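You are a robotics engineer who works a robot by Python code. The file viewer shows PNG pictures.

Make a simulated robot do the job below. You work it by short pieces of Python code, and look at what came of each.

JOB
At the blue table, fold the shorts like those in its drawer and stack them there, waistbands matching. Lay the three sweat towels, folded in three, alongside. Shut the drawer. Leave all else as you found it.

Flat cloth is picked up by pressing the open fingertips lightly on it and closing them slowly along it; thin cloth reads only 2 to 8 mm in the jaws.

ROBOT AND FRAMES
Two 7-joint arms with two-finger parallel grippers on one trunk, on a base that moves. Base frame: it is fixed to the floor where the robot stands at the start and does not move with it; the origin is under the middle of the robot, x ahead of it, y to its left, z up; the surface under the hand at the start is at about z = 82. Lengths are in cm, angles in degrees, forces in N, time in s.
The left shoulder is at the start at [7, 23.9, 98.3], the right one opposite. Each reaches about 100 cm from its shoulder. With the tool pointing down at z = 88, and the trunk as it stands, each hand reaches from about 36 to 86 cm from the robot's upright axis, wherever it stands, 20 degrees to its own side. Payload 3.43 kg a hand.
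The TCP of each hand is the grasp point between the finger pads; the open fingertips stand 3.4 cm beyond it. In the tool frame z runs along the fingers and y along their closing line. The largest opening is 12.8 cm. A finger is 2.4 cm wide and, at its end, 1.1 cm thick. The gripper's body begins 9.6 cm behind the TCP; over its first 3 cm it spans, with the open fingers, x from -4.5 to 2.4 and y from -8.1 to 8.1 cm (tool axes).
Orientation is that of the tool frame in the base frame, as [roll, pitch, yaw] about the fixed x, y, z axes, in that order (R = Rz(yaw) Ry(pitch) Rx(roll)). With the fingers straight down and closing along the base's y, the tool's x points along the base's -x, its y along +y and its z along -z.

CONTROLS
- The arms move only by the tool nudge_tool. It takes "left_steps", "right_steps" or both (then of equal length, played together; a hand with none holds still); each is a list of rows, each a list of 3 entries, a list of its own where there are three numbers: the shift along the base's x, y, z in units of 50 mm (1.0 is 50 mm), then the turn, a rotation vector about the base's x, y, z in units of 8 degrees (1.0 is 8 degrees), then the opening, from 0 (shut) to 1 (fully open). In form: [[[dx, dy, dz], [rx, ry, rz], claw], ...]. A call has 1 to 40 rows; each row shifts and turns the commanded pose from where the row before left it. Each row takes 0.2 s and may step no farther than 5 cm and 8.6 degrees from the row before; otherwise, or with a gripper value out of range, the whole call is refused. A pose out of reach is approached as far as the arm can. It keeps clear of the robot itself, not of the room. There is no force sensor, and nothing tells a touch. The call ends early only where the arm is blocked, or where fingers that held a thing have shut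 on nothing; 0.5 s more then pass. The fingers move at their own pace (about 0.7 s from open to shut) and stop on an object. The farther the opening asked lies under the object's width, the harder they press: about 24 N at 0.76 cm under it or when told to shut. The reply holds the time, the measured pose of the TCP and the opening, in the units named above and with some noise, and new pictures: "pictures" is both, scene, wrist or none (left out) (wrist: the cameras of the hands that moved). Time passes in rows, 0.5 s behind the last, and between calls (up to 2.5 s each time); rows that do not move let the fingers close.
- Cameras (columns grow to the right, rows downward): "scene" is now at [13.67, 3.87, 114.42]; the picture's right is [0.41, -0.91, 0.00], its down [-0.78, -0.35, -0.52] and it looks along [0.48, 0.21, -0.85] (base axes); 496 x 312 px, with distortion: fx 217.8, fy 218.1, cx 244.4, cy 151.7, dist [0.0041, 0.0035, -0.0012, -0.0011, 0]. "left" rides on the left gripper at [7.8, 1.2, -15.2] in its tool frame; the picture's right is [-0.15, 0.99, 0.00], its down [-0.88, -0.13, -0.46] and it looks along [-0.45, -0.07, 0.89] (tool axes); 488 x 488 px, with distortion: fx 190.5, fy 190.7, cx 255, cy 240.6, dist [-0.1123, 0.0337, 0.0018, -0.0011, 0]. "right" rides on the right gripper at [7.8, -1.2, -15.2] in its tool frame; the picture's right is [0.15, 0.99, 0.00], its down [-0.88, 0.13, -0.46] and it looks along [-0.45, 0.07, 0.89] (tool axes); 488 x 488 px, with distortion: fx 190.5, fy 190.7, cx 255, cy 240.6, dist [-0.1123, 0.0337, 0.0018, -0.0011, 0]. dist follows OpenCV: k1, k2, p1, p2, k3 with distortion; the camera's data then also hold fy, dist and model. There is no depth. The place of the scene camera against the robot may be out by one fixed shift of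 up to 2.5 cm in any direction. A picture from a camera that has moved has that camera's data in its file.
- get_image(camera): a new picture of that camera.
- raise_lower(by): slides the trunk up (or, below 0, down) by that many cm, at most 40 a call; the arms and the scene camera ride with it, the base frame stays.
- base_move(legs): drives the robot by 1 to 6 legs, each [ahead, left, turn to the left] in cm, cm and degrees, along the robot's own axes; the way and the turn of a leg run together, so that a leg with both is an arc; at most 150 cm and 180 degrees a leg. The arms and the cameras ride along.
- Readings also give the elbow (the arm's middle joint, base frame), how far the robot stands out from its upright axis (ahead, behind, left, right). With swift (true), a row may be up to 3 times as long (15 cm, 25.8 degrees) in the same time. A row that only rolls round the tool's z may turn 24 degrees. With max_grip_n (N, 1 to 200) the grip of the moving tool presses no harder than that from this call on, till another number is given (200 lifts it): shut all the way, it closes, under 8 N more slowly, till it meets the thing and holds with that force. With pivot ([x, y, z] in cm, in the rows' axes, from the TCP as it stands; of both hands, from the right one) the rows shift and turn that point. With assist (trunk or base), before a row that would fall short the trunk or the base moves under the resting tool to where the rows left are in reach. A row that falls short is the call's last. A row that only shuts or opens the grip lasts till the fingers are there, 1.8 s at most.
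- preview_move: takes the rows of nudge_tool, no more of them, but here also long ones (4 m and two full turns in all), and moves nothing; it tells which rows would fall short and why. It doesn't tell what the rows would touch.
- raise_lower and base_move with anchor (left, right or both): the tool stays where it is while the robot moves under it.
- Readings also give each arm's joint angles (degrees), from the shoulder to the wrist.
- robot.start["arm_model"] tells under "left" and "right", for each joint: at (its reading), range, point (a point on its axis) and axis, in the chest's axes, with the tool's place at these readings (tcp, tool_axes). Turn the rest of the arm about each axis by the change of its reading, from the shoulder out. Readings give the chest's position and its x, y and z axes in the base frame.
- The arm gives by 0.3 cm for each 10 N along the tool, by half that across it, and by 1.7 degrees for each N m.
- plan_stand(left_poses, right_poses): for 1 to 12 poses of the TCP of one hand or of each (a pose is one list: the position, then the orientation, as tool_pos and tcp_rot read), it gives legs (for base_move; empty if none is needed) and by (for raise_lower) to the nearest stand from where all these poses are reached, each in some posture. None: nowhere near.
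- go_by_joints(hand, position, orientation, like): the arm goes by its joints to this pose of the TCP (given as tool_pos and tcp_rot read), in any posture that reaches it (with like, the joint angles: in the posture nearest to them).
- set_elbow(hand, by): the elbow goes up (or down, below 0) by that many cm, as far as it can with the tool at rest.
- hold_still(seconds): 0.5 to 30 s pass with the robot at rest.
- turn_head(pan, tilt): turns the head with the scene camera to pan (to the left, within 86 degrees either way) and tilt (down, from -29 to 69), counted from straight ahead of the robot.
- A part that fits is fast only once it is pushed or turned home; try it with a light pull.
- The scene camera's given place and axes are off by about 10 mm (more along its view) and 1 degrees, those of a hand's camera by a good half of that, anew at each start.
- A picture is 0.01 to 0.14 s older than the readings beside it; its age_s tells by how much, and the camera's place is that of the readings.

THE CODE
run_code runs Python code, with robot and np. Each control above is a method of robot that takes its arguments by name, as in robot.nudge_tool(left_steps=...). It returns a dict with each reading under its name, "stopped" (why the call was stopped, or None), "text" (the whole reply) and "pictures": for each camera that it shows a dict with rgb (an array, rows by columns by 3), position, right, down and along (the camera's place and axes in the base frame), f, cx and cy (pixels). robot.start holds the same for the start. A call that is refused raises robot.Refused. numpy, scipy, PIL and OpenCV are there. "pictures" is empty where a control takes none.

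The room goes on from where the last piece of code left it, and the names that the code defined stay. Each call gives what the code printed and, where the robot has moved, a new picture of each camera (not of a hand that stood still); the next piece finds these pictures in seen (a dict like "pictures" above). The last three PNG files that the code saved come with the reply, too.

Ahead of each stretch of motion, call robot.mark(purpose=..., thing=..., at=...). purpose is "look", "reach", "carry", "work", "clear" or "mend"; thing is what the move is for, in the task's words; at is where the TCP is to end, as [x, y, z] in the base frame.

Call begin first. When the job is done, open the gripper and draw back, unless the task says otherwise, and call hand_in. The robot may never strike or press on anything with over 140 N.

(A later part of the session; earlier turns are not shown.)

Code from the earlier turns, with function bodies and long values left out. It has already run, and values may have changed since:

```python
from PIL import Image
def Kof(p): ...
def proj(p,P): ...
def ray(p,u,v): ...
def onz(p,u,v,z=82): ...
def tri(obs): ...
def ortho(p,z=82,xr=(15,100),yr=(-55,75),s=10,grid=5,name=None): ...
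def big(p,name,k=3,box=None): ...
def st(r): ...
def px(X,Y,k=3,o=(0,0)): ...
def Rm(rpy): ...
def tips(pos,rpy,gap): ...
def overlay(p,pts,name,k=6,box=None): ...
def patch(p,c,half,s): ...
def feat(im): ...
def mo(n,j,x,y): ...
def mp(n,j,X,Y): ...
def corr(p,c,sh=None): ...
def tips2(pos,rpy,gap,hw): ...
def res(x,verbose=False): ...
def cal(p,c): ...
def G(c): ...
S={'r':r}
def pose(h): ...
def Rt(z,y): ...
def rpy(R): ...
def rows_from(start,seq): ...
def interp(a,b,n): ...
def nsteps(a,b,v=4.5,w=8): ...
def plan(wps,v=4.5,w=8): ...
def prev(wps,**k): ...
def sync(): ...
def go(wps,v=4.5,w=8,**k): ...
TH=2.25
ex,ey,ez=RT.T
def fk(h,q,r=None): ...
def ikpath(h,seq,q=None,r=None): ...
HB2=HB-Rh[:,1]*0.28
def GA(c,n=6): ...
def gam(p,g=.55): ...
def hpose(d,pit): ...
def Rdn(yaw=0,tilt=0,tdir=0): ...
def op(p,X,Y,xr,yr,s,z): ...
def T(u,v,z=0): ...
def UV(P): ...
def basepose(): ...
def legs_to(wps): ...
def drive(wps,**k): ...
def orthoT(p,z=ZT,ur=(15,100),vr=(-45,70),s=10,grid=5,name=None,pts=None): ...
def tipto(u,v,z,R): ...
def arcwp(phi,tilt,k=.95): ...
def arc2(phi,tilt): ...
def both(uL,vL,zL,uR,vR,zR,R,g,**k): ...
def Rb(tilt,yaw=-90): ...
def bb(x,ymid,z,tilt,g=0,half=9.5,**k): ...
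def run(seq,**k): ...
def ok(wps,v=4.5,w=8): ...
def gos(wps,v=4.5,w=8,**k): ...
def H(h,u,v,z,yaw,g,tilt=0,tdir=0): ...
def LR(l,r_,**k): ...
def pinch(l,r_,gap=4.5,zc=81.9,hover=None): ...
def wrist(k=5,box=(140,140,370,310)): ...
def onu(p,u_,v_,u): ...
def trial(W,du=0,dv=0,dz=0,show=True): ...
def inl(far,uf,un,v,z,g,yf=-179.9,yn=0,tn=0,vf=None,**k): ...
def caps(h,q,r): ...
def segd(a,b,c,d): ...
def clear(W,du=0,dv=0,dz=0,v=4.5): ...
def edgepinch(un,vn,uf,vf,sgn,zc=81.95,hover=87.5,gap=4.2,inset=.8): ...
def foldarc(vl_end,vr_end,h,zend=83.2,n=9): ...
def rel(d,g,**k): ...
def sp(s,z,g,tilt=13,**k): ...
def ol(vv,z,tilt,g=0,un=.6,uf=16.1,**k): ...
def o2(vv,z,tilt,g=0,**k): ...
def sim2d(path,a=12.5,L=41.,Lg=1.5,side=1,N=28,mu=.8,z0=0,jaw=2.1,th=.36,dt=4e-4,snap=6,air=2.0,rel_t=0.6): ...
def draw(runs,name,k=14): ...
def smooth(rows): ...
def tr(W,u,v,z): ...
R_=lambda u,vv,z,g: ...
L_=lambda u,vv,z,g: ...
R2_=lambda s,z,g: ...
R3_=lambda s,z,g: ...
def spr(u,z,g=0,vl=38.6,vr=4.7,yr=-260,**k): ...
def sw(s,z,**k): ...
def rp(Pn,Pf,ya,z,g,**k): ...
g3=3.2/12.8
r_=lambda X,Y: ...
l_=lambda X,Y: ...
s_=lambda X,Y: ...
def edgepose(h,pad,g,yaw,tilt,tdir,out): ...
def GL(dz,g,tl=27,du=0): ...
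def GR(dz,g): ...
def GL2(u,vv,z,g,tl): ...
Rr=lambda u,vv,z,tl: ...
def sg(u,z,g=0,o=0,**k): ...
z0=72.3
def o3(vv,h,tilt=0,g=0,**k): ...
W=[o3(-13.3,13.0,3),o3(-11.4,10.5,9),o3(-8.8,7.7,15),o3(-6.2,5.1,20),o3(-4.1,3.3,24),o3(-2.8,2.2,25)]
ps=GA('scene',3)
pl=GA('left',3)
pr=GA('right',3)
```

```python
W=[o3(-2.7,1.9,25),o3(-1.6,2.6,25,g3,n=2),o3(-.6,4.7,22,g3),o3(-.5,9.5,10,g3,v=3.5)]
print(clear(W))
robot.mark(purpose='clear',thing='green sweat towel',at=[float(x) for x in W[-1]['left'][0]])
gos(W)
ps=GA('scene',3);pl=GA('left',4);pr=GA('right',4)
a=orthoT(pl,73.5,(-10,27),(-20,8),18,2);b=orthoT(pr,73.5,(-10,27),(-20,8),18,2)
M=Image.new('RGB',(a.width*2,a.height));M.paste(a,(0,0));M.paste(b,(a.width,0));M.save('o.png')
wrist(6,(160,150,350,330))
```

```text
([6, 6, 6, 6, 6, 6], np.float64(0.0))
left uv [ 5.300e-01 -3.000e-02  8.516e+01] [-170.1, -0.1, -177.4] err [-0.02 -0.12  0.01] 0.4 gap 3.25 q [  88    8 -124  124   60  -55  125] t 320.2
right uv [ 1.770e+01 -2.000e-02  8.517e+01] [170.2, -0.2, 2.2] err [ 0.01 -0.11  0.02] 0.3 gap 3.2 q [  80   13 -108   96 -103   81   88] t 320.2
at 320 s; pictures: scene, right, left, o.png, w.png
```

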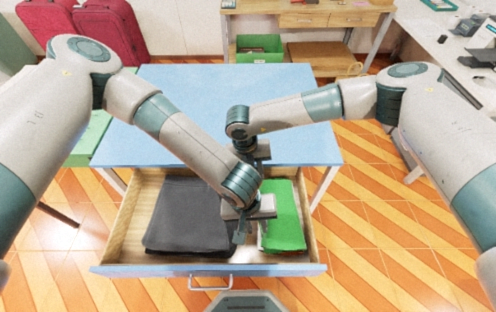

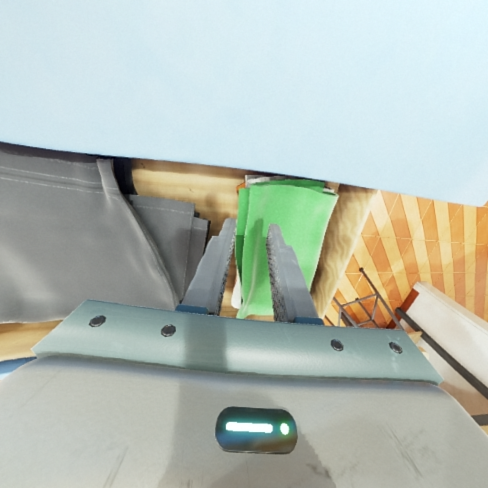

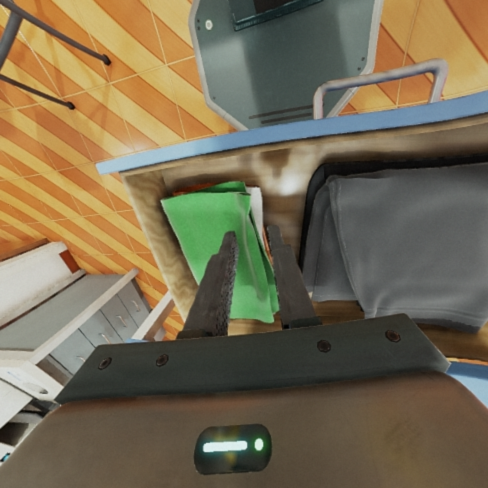

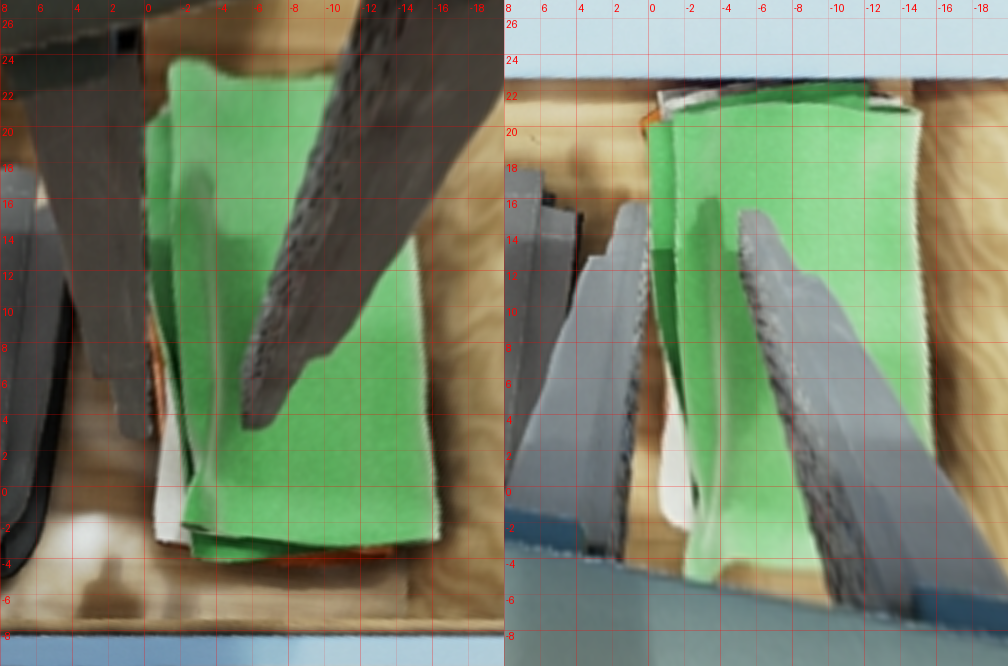

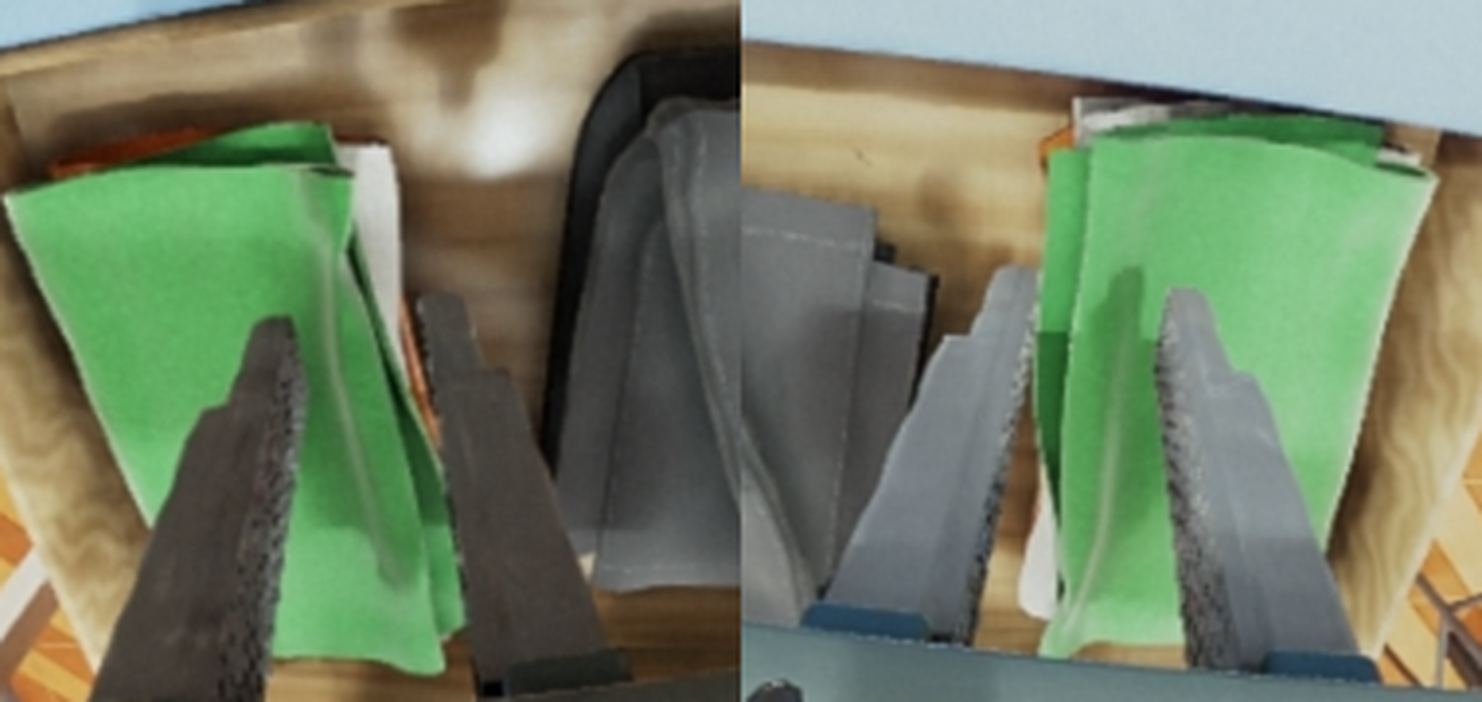

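```python
print(UV(HB2),hpose(0,48)[1].round(2))
r_w=lambda X,Y:(pr,*px(X-741,Y,3.9,(160,150)));l_w=lambda X,Y:(pl,*px(X,Y,3.9,(160,150)))
for n,o in dict(farL=[l_w(441,668),r_w(1092,138)],nearL=[l_w(354,177),r_w(1042,655)]).items():
    X,e=tri(o);print(n,UV(X),e)
# handle now
big(pl,'l.png',5,(290,40,470,150));big(ps,'s.png',10,(175,255,255,305))
overlay(ps,[HB2-ex*37+ey*k for k in(-5,0,5)],'s.png',10,(175,255,255,305))
overlay(pl,[HB2-ex*37+ey*k for k in(-5,0,5)],'l.png',5,(290,40,470,150))
```

```text
[23.54 13.09 73.04] [[ 0.04 -0.74  0.67]
 [-1.   -0.03  0.03]
 [-0.   -0.67 -0.74]]
farL [21.01 -1.09 75.27] [array([ 0.5, -0.1]), array([0.7, 0.1])]
nearL [-2.51 -1.64 75.57] [array([-0.5,  0.1]), array([-0.4, -0.1])]
at 320 s; pictures: s.png, l.png
```

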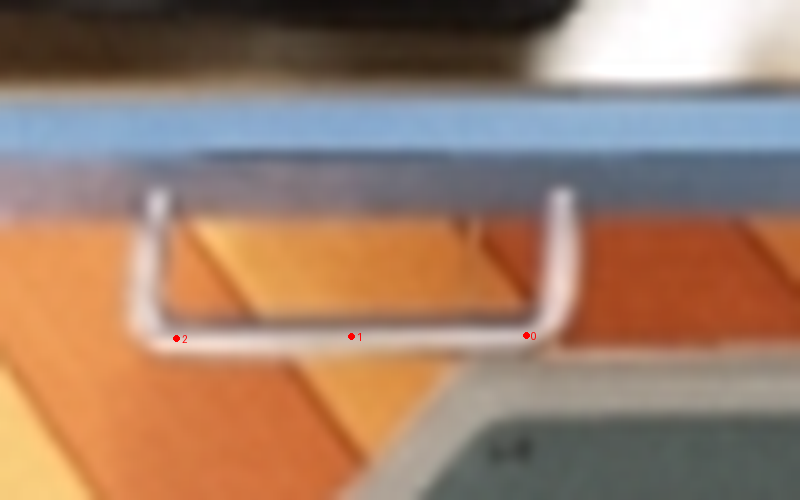

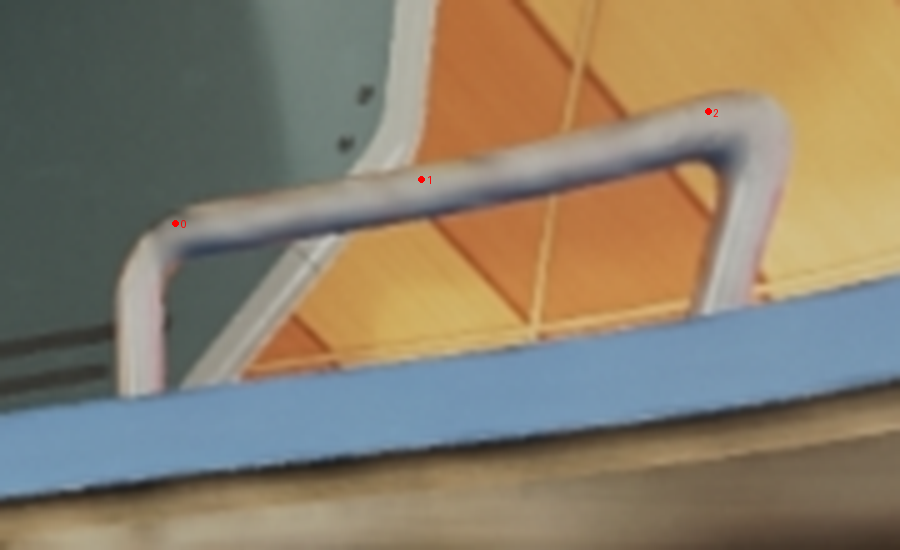

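```python
def hp(h,d,pit,g,back=0):
    z=ex*np.cos(np.radians(pit))-ez*np.sin(np.radians(pit));return {h:(HB2-ex*d-z*(1.6+back),Rt(z,-ez if h=='right' else ez),g)}
for h in('left','right'):
  for p0 in(62,72,82):
    if h=='left': Wp=[LR((-3,5,86,-30,.25),(20,-14,92,-179.9,.5))]
    else: Wp=[LR((10,28,95,0,.5),(15,-3,88,-200,.25)),H('right',-5,8,86,-250,.25)]
    Wp+=[hp(h,37,p0,.25,9),hp(h,37,p0,.25),hp(h,25,(p0*2+48)/3,0),hp(h,12,52,0),hp(h,0,48,0),hp(h,0,48,.25,8)]
    for s_ in[(-36.3,3,128.3),(-44,6,128.3),(-44,10,120)]:
        print(h,p0,s_,tr(Wp,*s_)[:130])
```

```text
left 62 (-36.3, 3, 128.3) left hand would fall short: row 2, 3 (row 2: joint 4 at its end (1 is at the shoulder); short by 10.2 cm and 36.0 degrees; another
left 62 (-44, 6, 128.3) ok
left 62 (-44, 10, 120) left hand would fall short: row 2, 3 (row 2: joint 4 at its end (1 is at the shoulder); short by 4.6 cm and 16.0 degrees; the last
left 72 (-36.3, 3, 128.3) left hand would fall short: row 2, 3 (row 2: joint 4 at its end (1 is at the shoulder); short by 8.6 cm and 31.0 degrees; another 
left 72 (-44, 6, 128.3) ok
left 72 (-44, 10, 120) left hand would fall short: row 2 (row 2: joint 4 at its end (1 is at the shoulder); short by 2.9 cm and 10.0 degrees; the last po
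left 82 (-36.3, 3, 128.3) left hand would fall short: row 2 (row 2: joint 4 at its end (1 is at the shoulder); short by 6.0 cm and 23.0 degrees; another pos
left 82 (-44, 6, 128.3) ok
left 82 (-44, 10, 120) ok
right 62 (-36.3, 3, 128.3) right hand would fall short: row 2, 3, 4, 5, 6, 7, 8 (row 2: joint 6, 7 at its end (1 is at the shoulder); short by 2.1 cm and 5.0
right 62 (-44, 6, 128.3) right hand would fall short: row 3, 4, 5, 6, 7, 8 (row 3: joint 6, 7 at its end (1 is at the shoulder); short by 13.1 cm and 28.0 
right 62 (-44, 10, 120) right hand would fall short: row 2, 3, 4, 5, 6, 7, 8 (row 2: joint 6, 7 at its end (1 is at the shoulder); short by 0.6 cm and 1.0
right 72 (-36.3, 3, 128.3) right hand would fall short: row 2, 3, 4, 5, 6, 7, 8 (row 2: joint 6, 7 at its end (1 is at the shoulder); short by 2.1 cm and 5.0
right 72 (-44, 6, 128.3) right hand would fall short: row 3, 4, 5, 6, 7, 8 (row 3: joint 6, 7 at its end (1 is at the shoulder); short by 11.5 cm and 22.0 
right 72 (-44, 10, 120) right hand would fall short: row 2, 3, 4, 5, 6, 7, 8 (row 2: joint 6, 7 at its end (1 is at the shoulder); short by 0.6 cm and 1.0
right 82 (-36.3, 3, 128.3) right hand would fall short: row 2, 3, 4, 5, 6, 7, 8 (row 2: joint 6, 7 at its end (1 is at the shoulder); short by 2.1 cm and 5.0
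right 82 (-44, 6, 128.3) right hand would fall short: row 3, 4, 5, 6, 7, 8 (row 3: joint 6, 7 at its end (1 is at the shoulder); short by 9.5 cm and 16.0 d
right 82 (-44, 10, 120) right hand would fall short: row 2, 3, 4, 5, 6, 7, 8 (row 2: joint 6, 7 at its end (1 is at the shoulder); short by 0.6 cm and 1.0
at 320 s; pictures: scene
```

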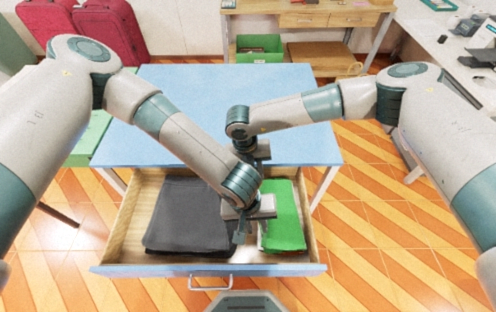

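```python
W=[LR((.5,2,86,-15,.25),(18,-4,87,-179.9,.4)),LR((0,10,86,-70,.25),(20,-18,94,-179.9,.5))]
print(clear(W))
robot.mark(purpose='reach',thing='drawer handle',at=[float(x) for x in hp('left',37,75,.25)['left'][0]])
gos(W)
b=T(-44.5,5,0);drive([(b[0],b[1],TH)])
W=[hp('left',37,75,.25,7.5)]
print(clear(W));gos(W)
ps=GA('scene',6);pl=GA('left',3)
big(gam(ps,.7),'s.png',6,(130,140,335,265))
overlay(pl,[HB2-ex*37+ey*k for k in(-5,0,5)],'l.png',4,(150,120,380,330))
```

```text
([6, 7, 7, 8, 10, 12, 14, 16, 19, 21], np.float64(0.0))
left uv [-1.000e-02  9.910e+00  8.939e+01] [-179.8, -0.1, 112.5] err [-0.01 -0.09 -0.01] 0.3 gap 3.25 q [  97   14 -129  134   67  -59   53] t 323.7
right uv [ 19.88 -18.14  97.4 ] [-180.0, 0.1, 2.5] err [-0.11 -0.15  0.  ] 0.2 gap 6.5 q [  91   43 -103  111  -94   78   69] t 323.7
stopped: None | clock: 325.7 | left_tool_pos: [-8.75, 11.53, 89.44] | left_tcp_rot: [-179.8, -0.1, 112.5] | left_finger_gap: 3.25 | right_tool_pos: [12.3, -15.7, 97.4] | right_tcp_rot: [-179.9, -0.2, 2.5] | right_finger_gap: 6.5 | robot x, y, heading: [-44.73, 3.16, 2.8] | chest position: [-44.24, 3.1, 128.47]
([24, 26, 28, 30], np.float64(0.0))
left uv [-15.81  13.05  81.89] [164.9, 0.2, 92.2] err [ 0.01 -0.04  0.06] 0.2 gap 3.25 q [  72   12 -132  142   33  -92   52] t 327.0
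at 327 s; pictures: scene, right, left, s.png, l.png
```

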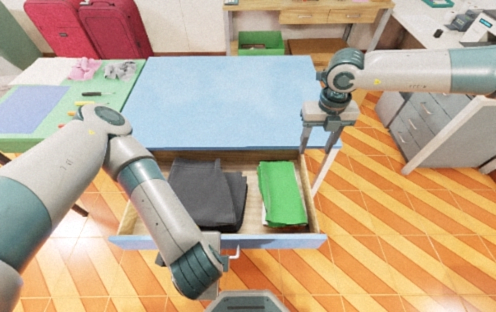

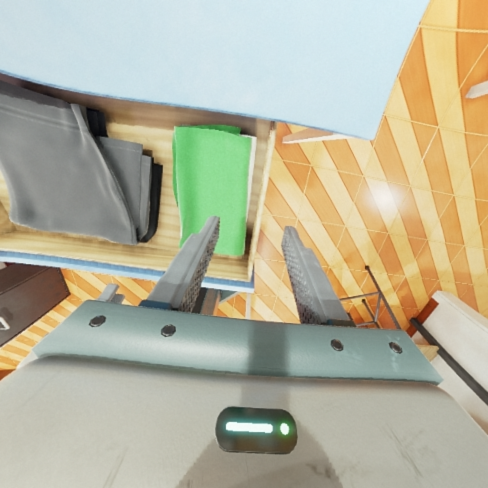

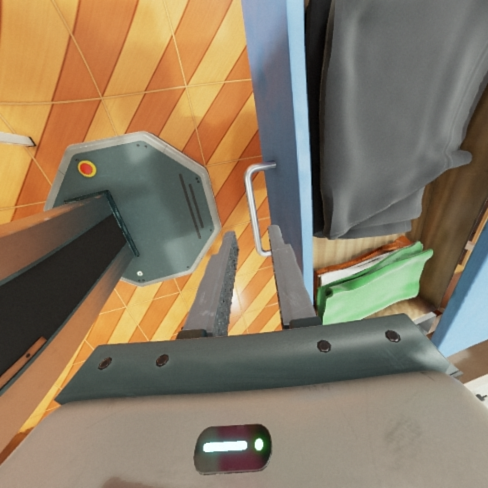

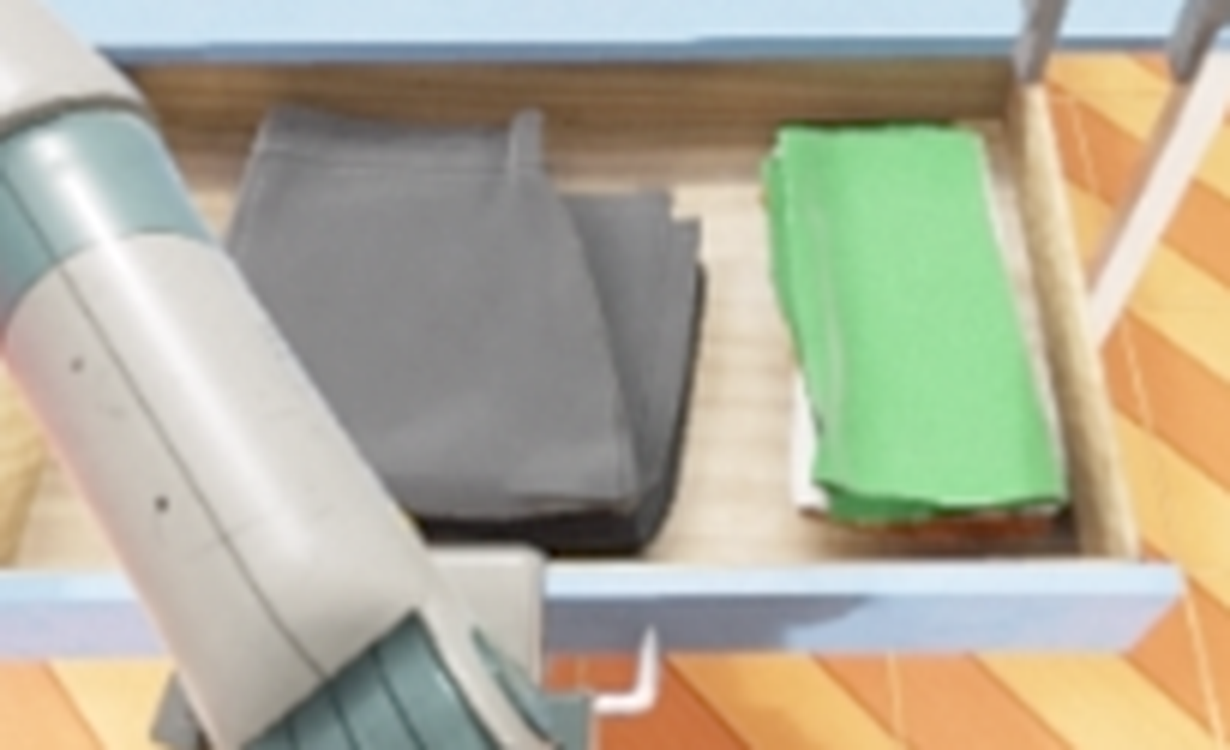

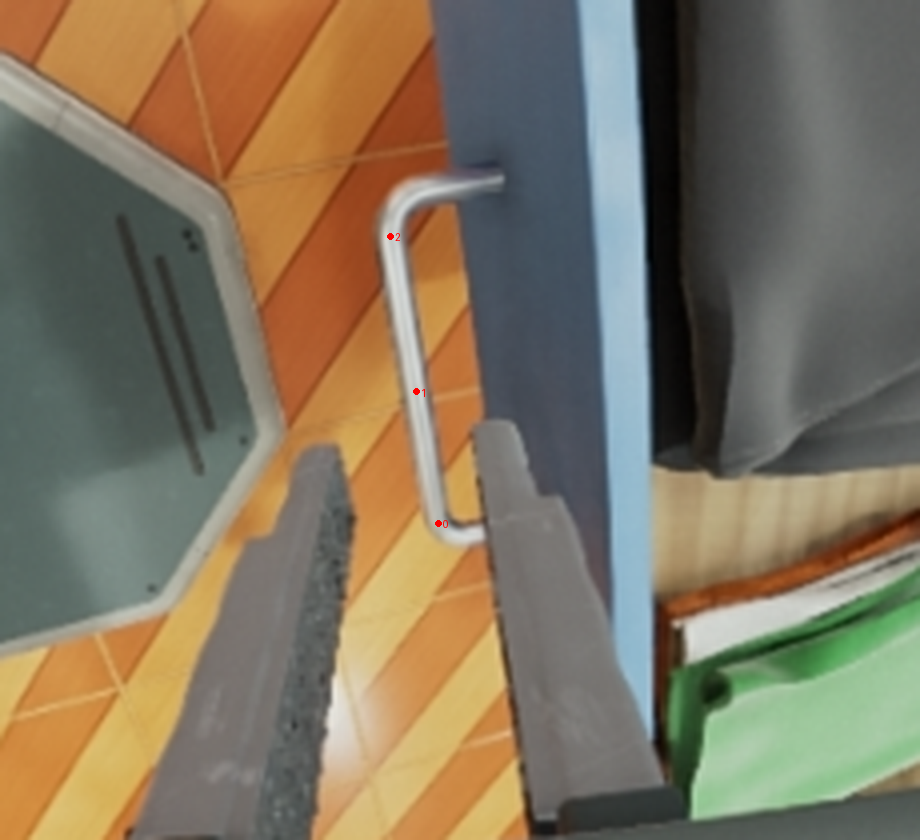

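```python
pr=GA('right',4);pl=GA('left',4)
big(gam(pl,.7),'l.png',8,(400,110,488,230));big(gam(pr,.8),'r.png',8,(0,60,170,160))
X,e=tri([(pl,470,155),(ps,218.3,158.3),(pr,75,103)]);print(UV(X),e)
```

```text
[22.64 15.67 75.22] [array([-1.8,  2.5]), array([-0.6,  0.2]), array([-1.4, -1.5])]
at 327 s; pictures: l.png, r.png
```

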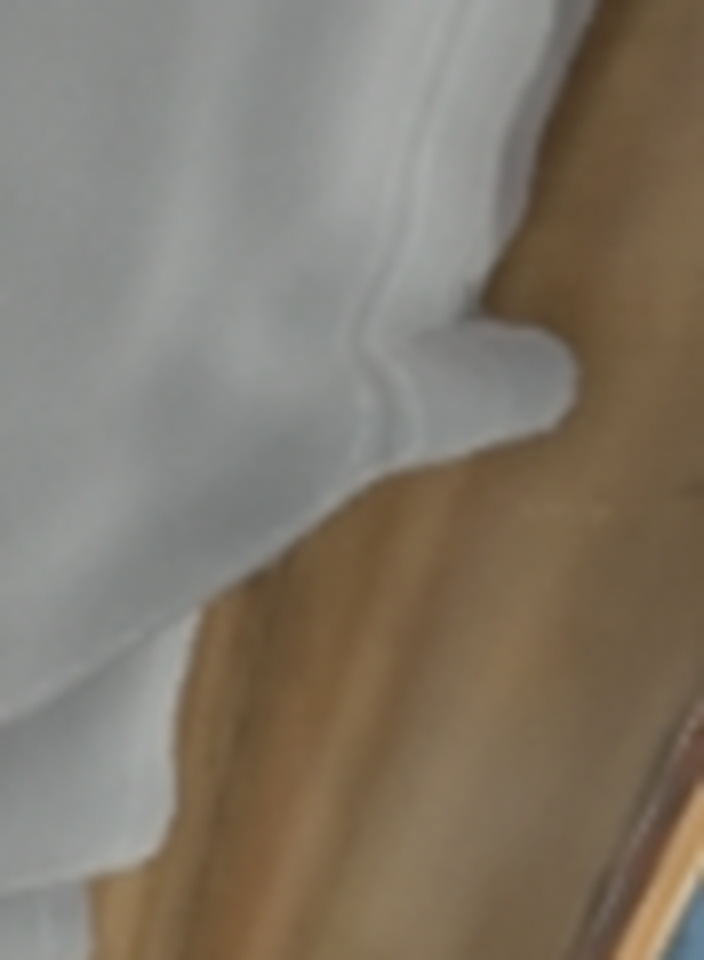

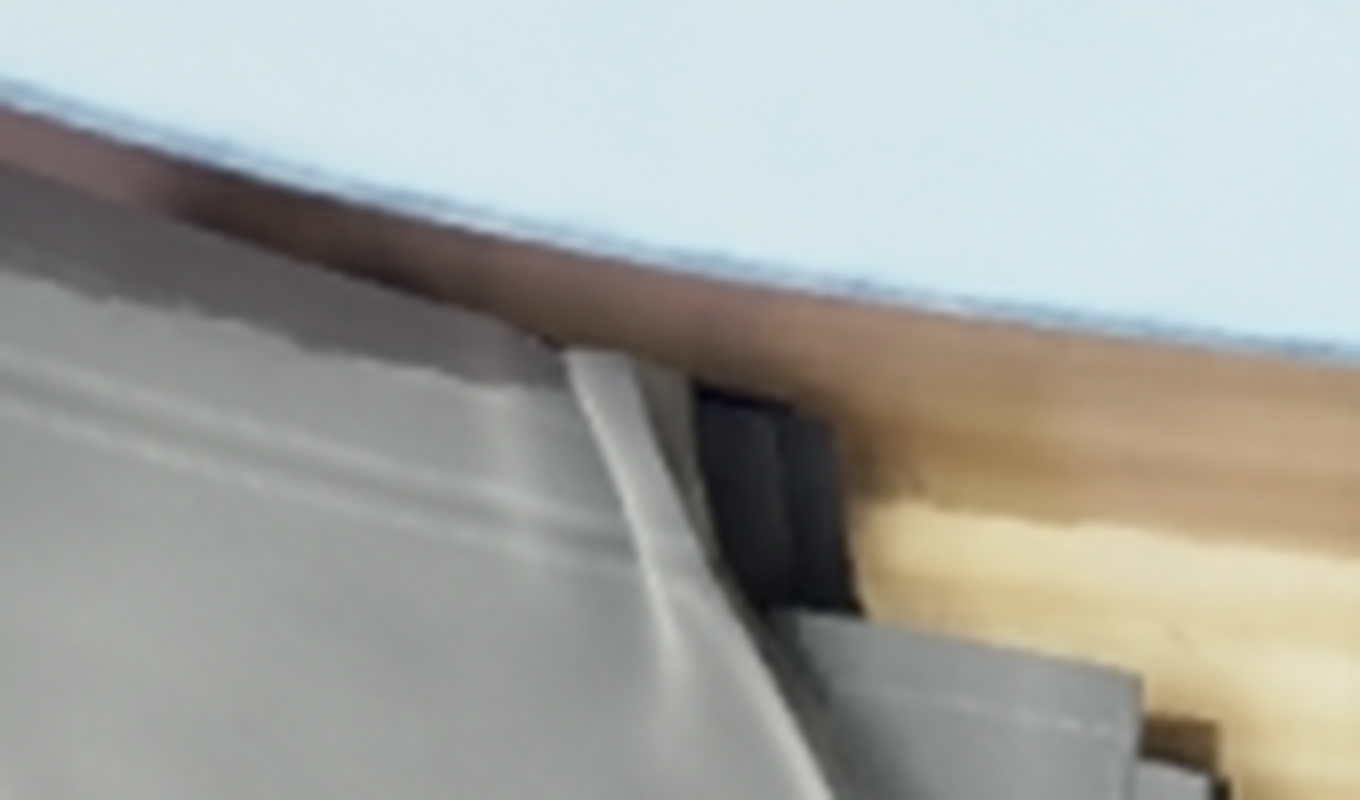

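```python
W=[{**hp('left',37,75,.25,1.5),'v':3},{**hp('left',37,75,.25),'v':1.5},hp('left',37,75,0)]
robot.mark(purpose='reach',thing='drawer handle',at=[float(x) for x in W[-1]['left'][0]])
gos(W)
assert .5<S['r']['left_finger_gap']<1.6
ds=[36.2,34.5,32,29,26,23,20,17,14,11,8.3,6,4.1,2.6,1.5,.7,.2,-.15]
W=[hp('left',d,float(np.interp(d,[7,35],[48,75])),0) for d in ds]
robot.mark(purpose='work',thing='drawer',at=[float(x) for x in W[-1]['left'][0]])
gos(W)
big(GA('scene',3),'s.png',4,(100,100,360,220))
```

```text
left uv [-13.8   13.1   74.59] [165.1, 0.0, 92.6] err [0.08 0.01 0.01] 0.4 gap 0.96 q [  61   19 -127  130   26  -88   38] t 328.5
left uv [22.58 13.05 74.18] [138.5, 0.3, 92.4] err [-0.04 -0.04 -0.05] 0.6 gap 0.99 q [  71   17 -123   89   18  -60   24] t 332.6
at 333 s; pictures: scene, left, s.png
```

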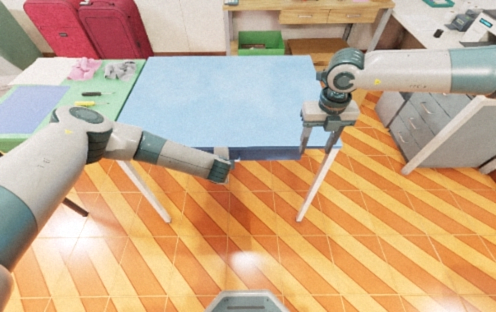

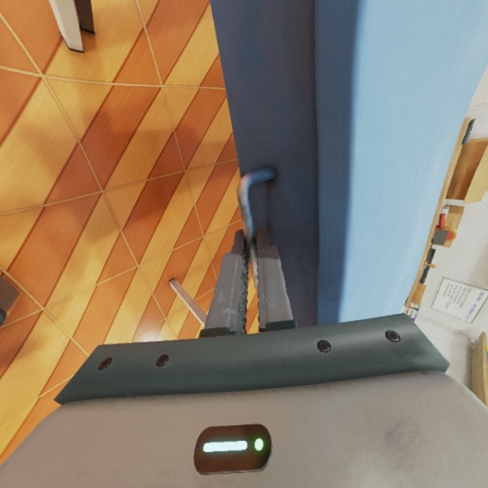

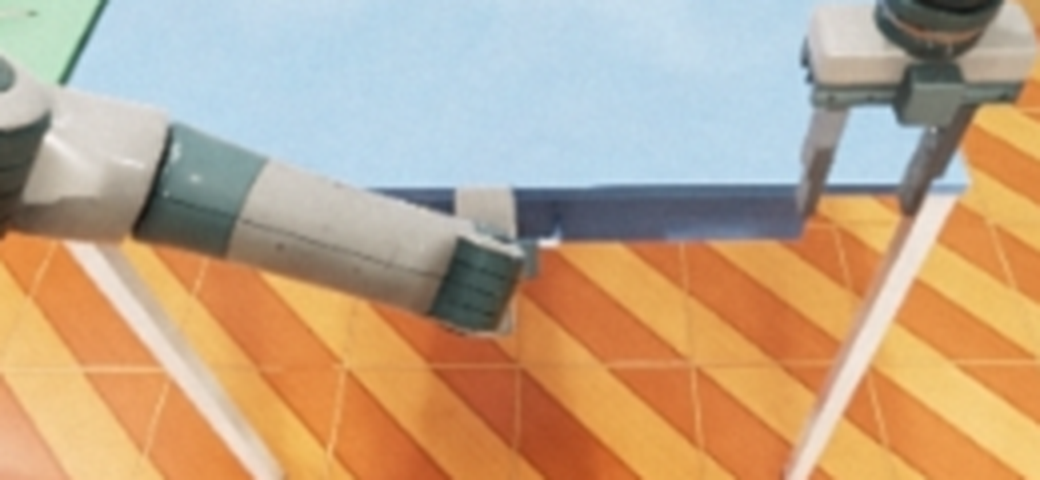

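```python
W=[{**hp('left',-.55,48,0),'n':2}]
robot.mark(purpose='work',thing='drawer',at=[float(x) for x in W[-1]['left'][0]])
gos(W)
p_,R=pose('left');print(UV(p_+R[:,2]*1.6),UV(HB2))
```

```text
left uv [22.59 13.05 74.18] [138.6, 0.3, 92.4] err [-0.43 -0.06 -0.05] 0.7 gap 0.99 q [  71   17 -123   89   18  -60   24] t 333.3
[23.65 13.05 72.98] [23.54 13.09 73.04]
at 333 s; pictures: scene
```

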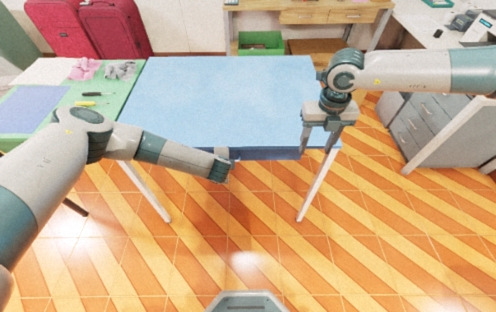

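```python
W=[hp('left',-.12,48,0),hp('left',-.12,48,.22),{**hp('left',-.12,48,.22,5),'v':2.5},{**hp('left',6,55,.7,14),**H('right',4,-18,96,-179.9,.7)}]
robot.mark(purpose='clear',thing='drawer handle',at=[float(x) for x in W[-1]['left'][0]])
gos(W)
ps=GA('scene',4);pl=GA('left',3)
overlay(pl,[HB2+ey*k for k in(-5,0,5)],'l.png',4,(150,100,400,320))
big(ps,'s.png',3)
big(robot.start['pictures']['scene'],'s0.png',3)
```

```text
left uv [ 8.64 13.1  85.8 ] [144.9, 0.2, 92.1] err [ 0.05  0.01 -0.02] 0.3 gap 8.92 q [  80   22 -122  123   28  -82   28] t 335.6
right uv [  4.08 -18.02  99.42] [-179.8, -0.1, 2.5] err [ 0.08 -0.02  0.02] 0.3 gap 8.92 q [  92   50 -102  126  -95   80   76] t 335.6
at 336 s; pictures: scene, right, left, l.png, s.png, s0.png
```

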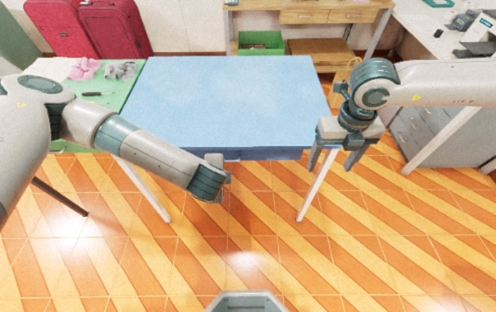

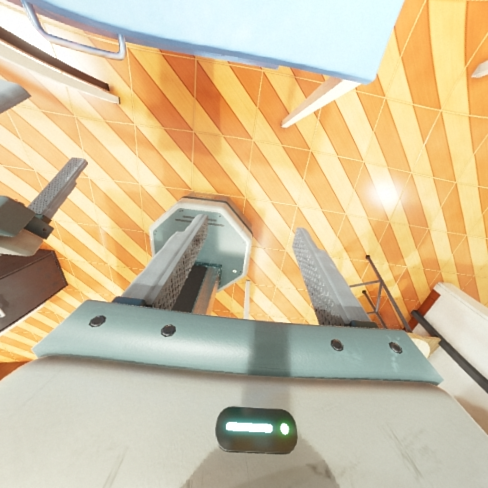

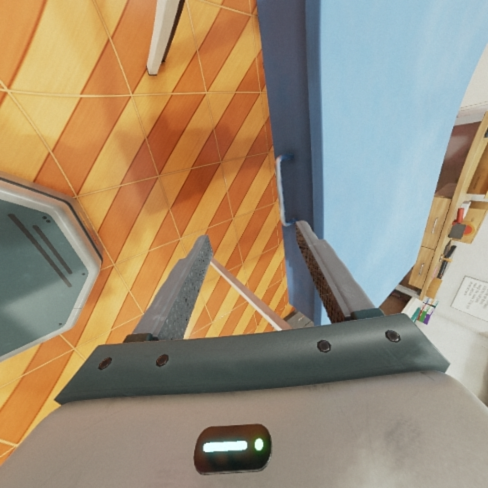

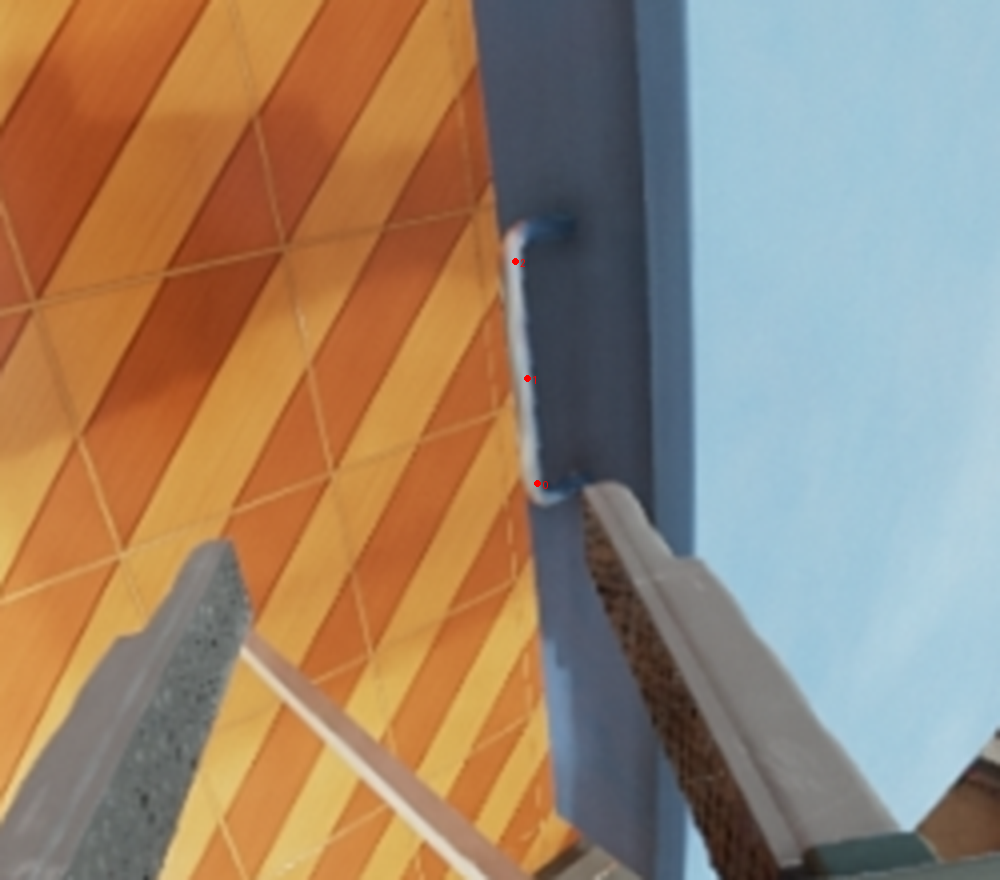

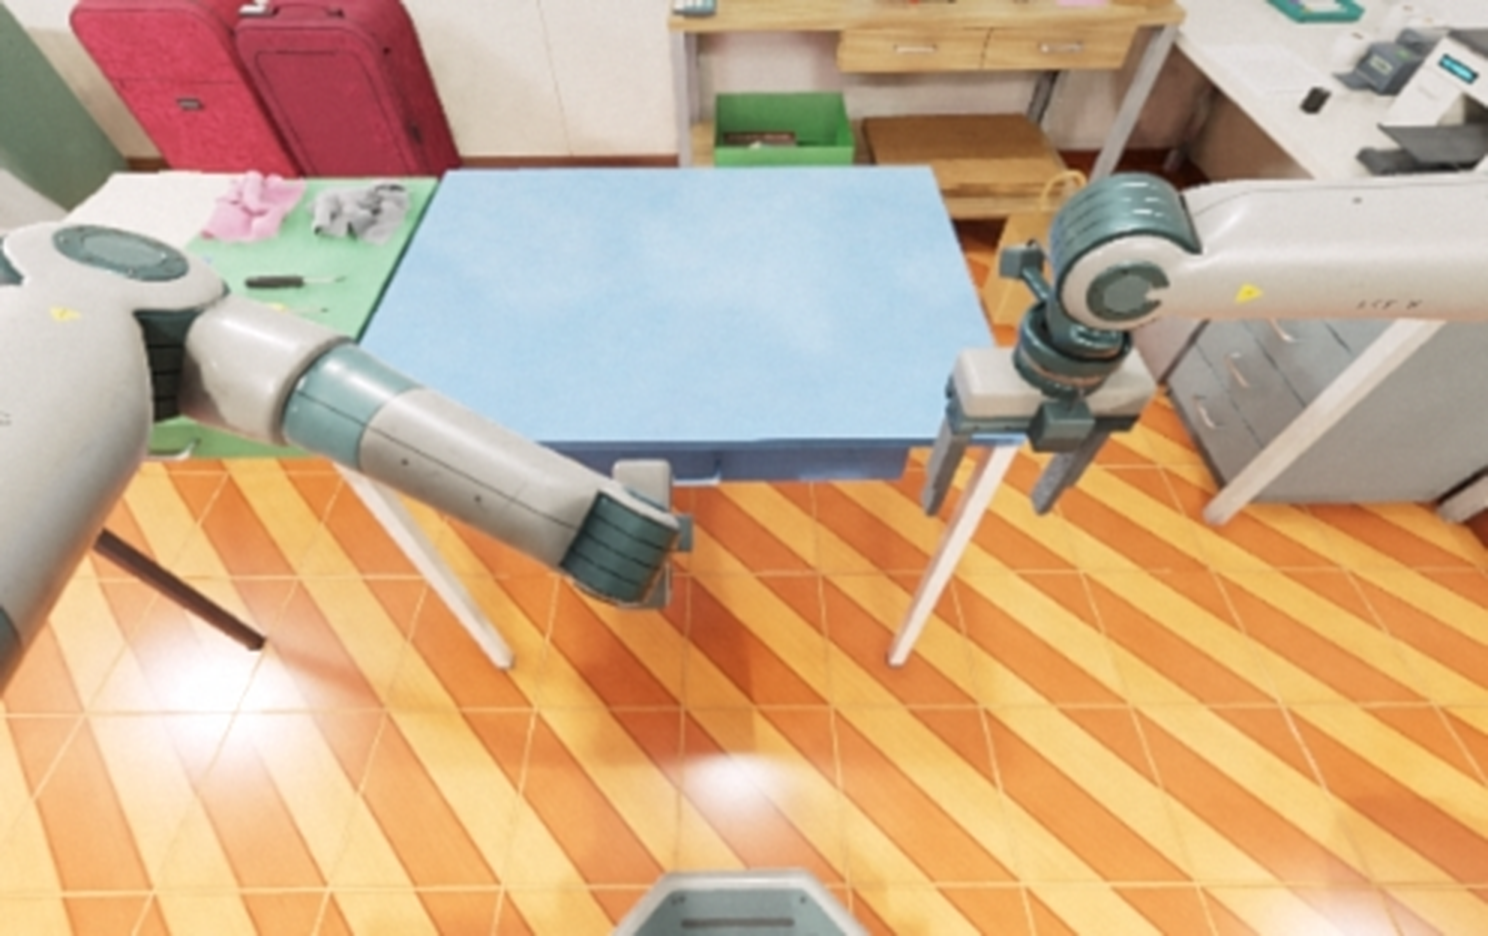

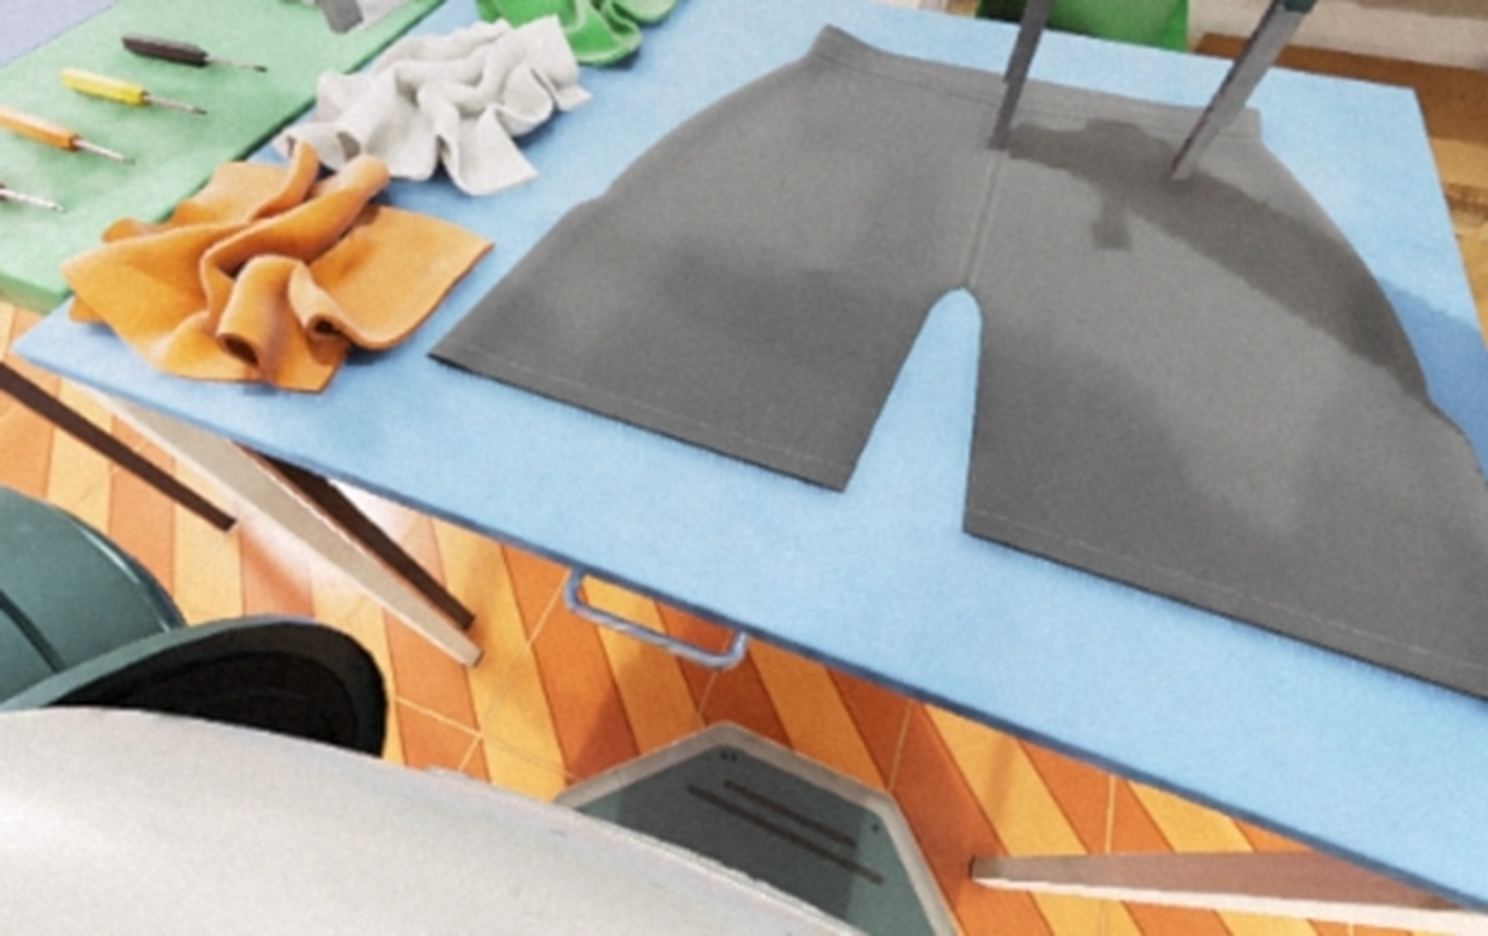

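Request:
hand_in()

```text
Handed in.
```

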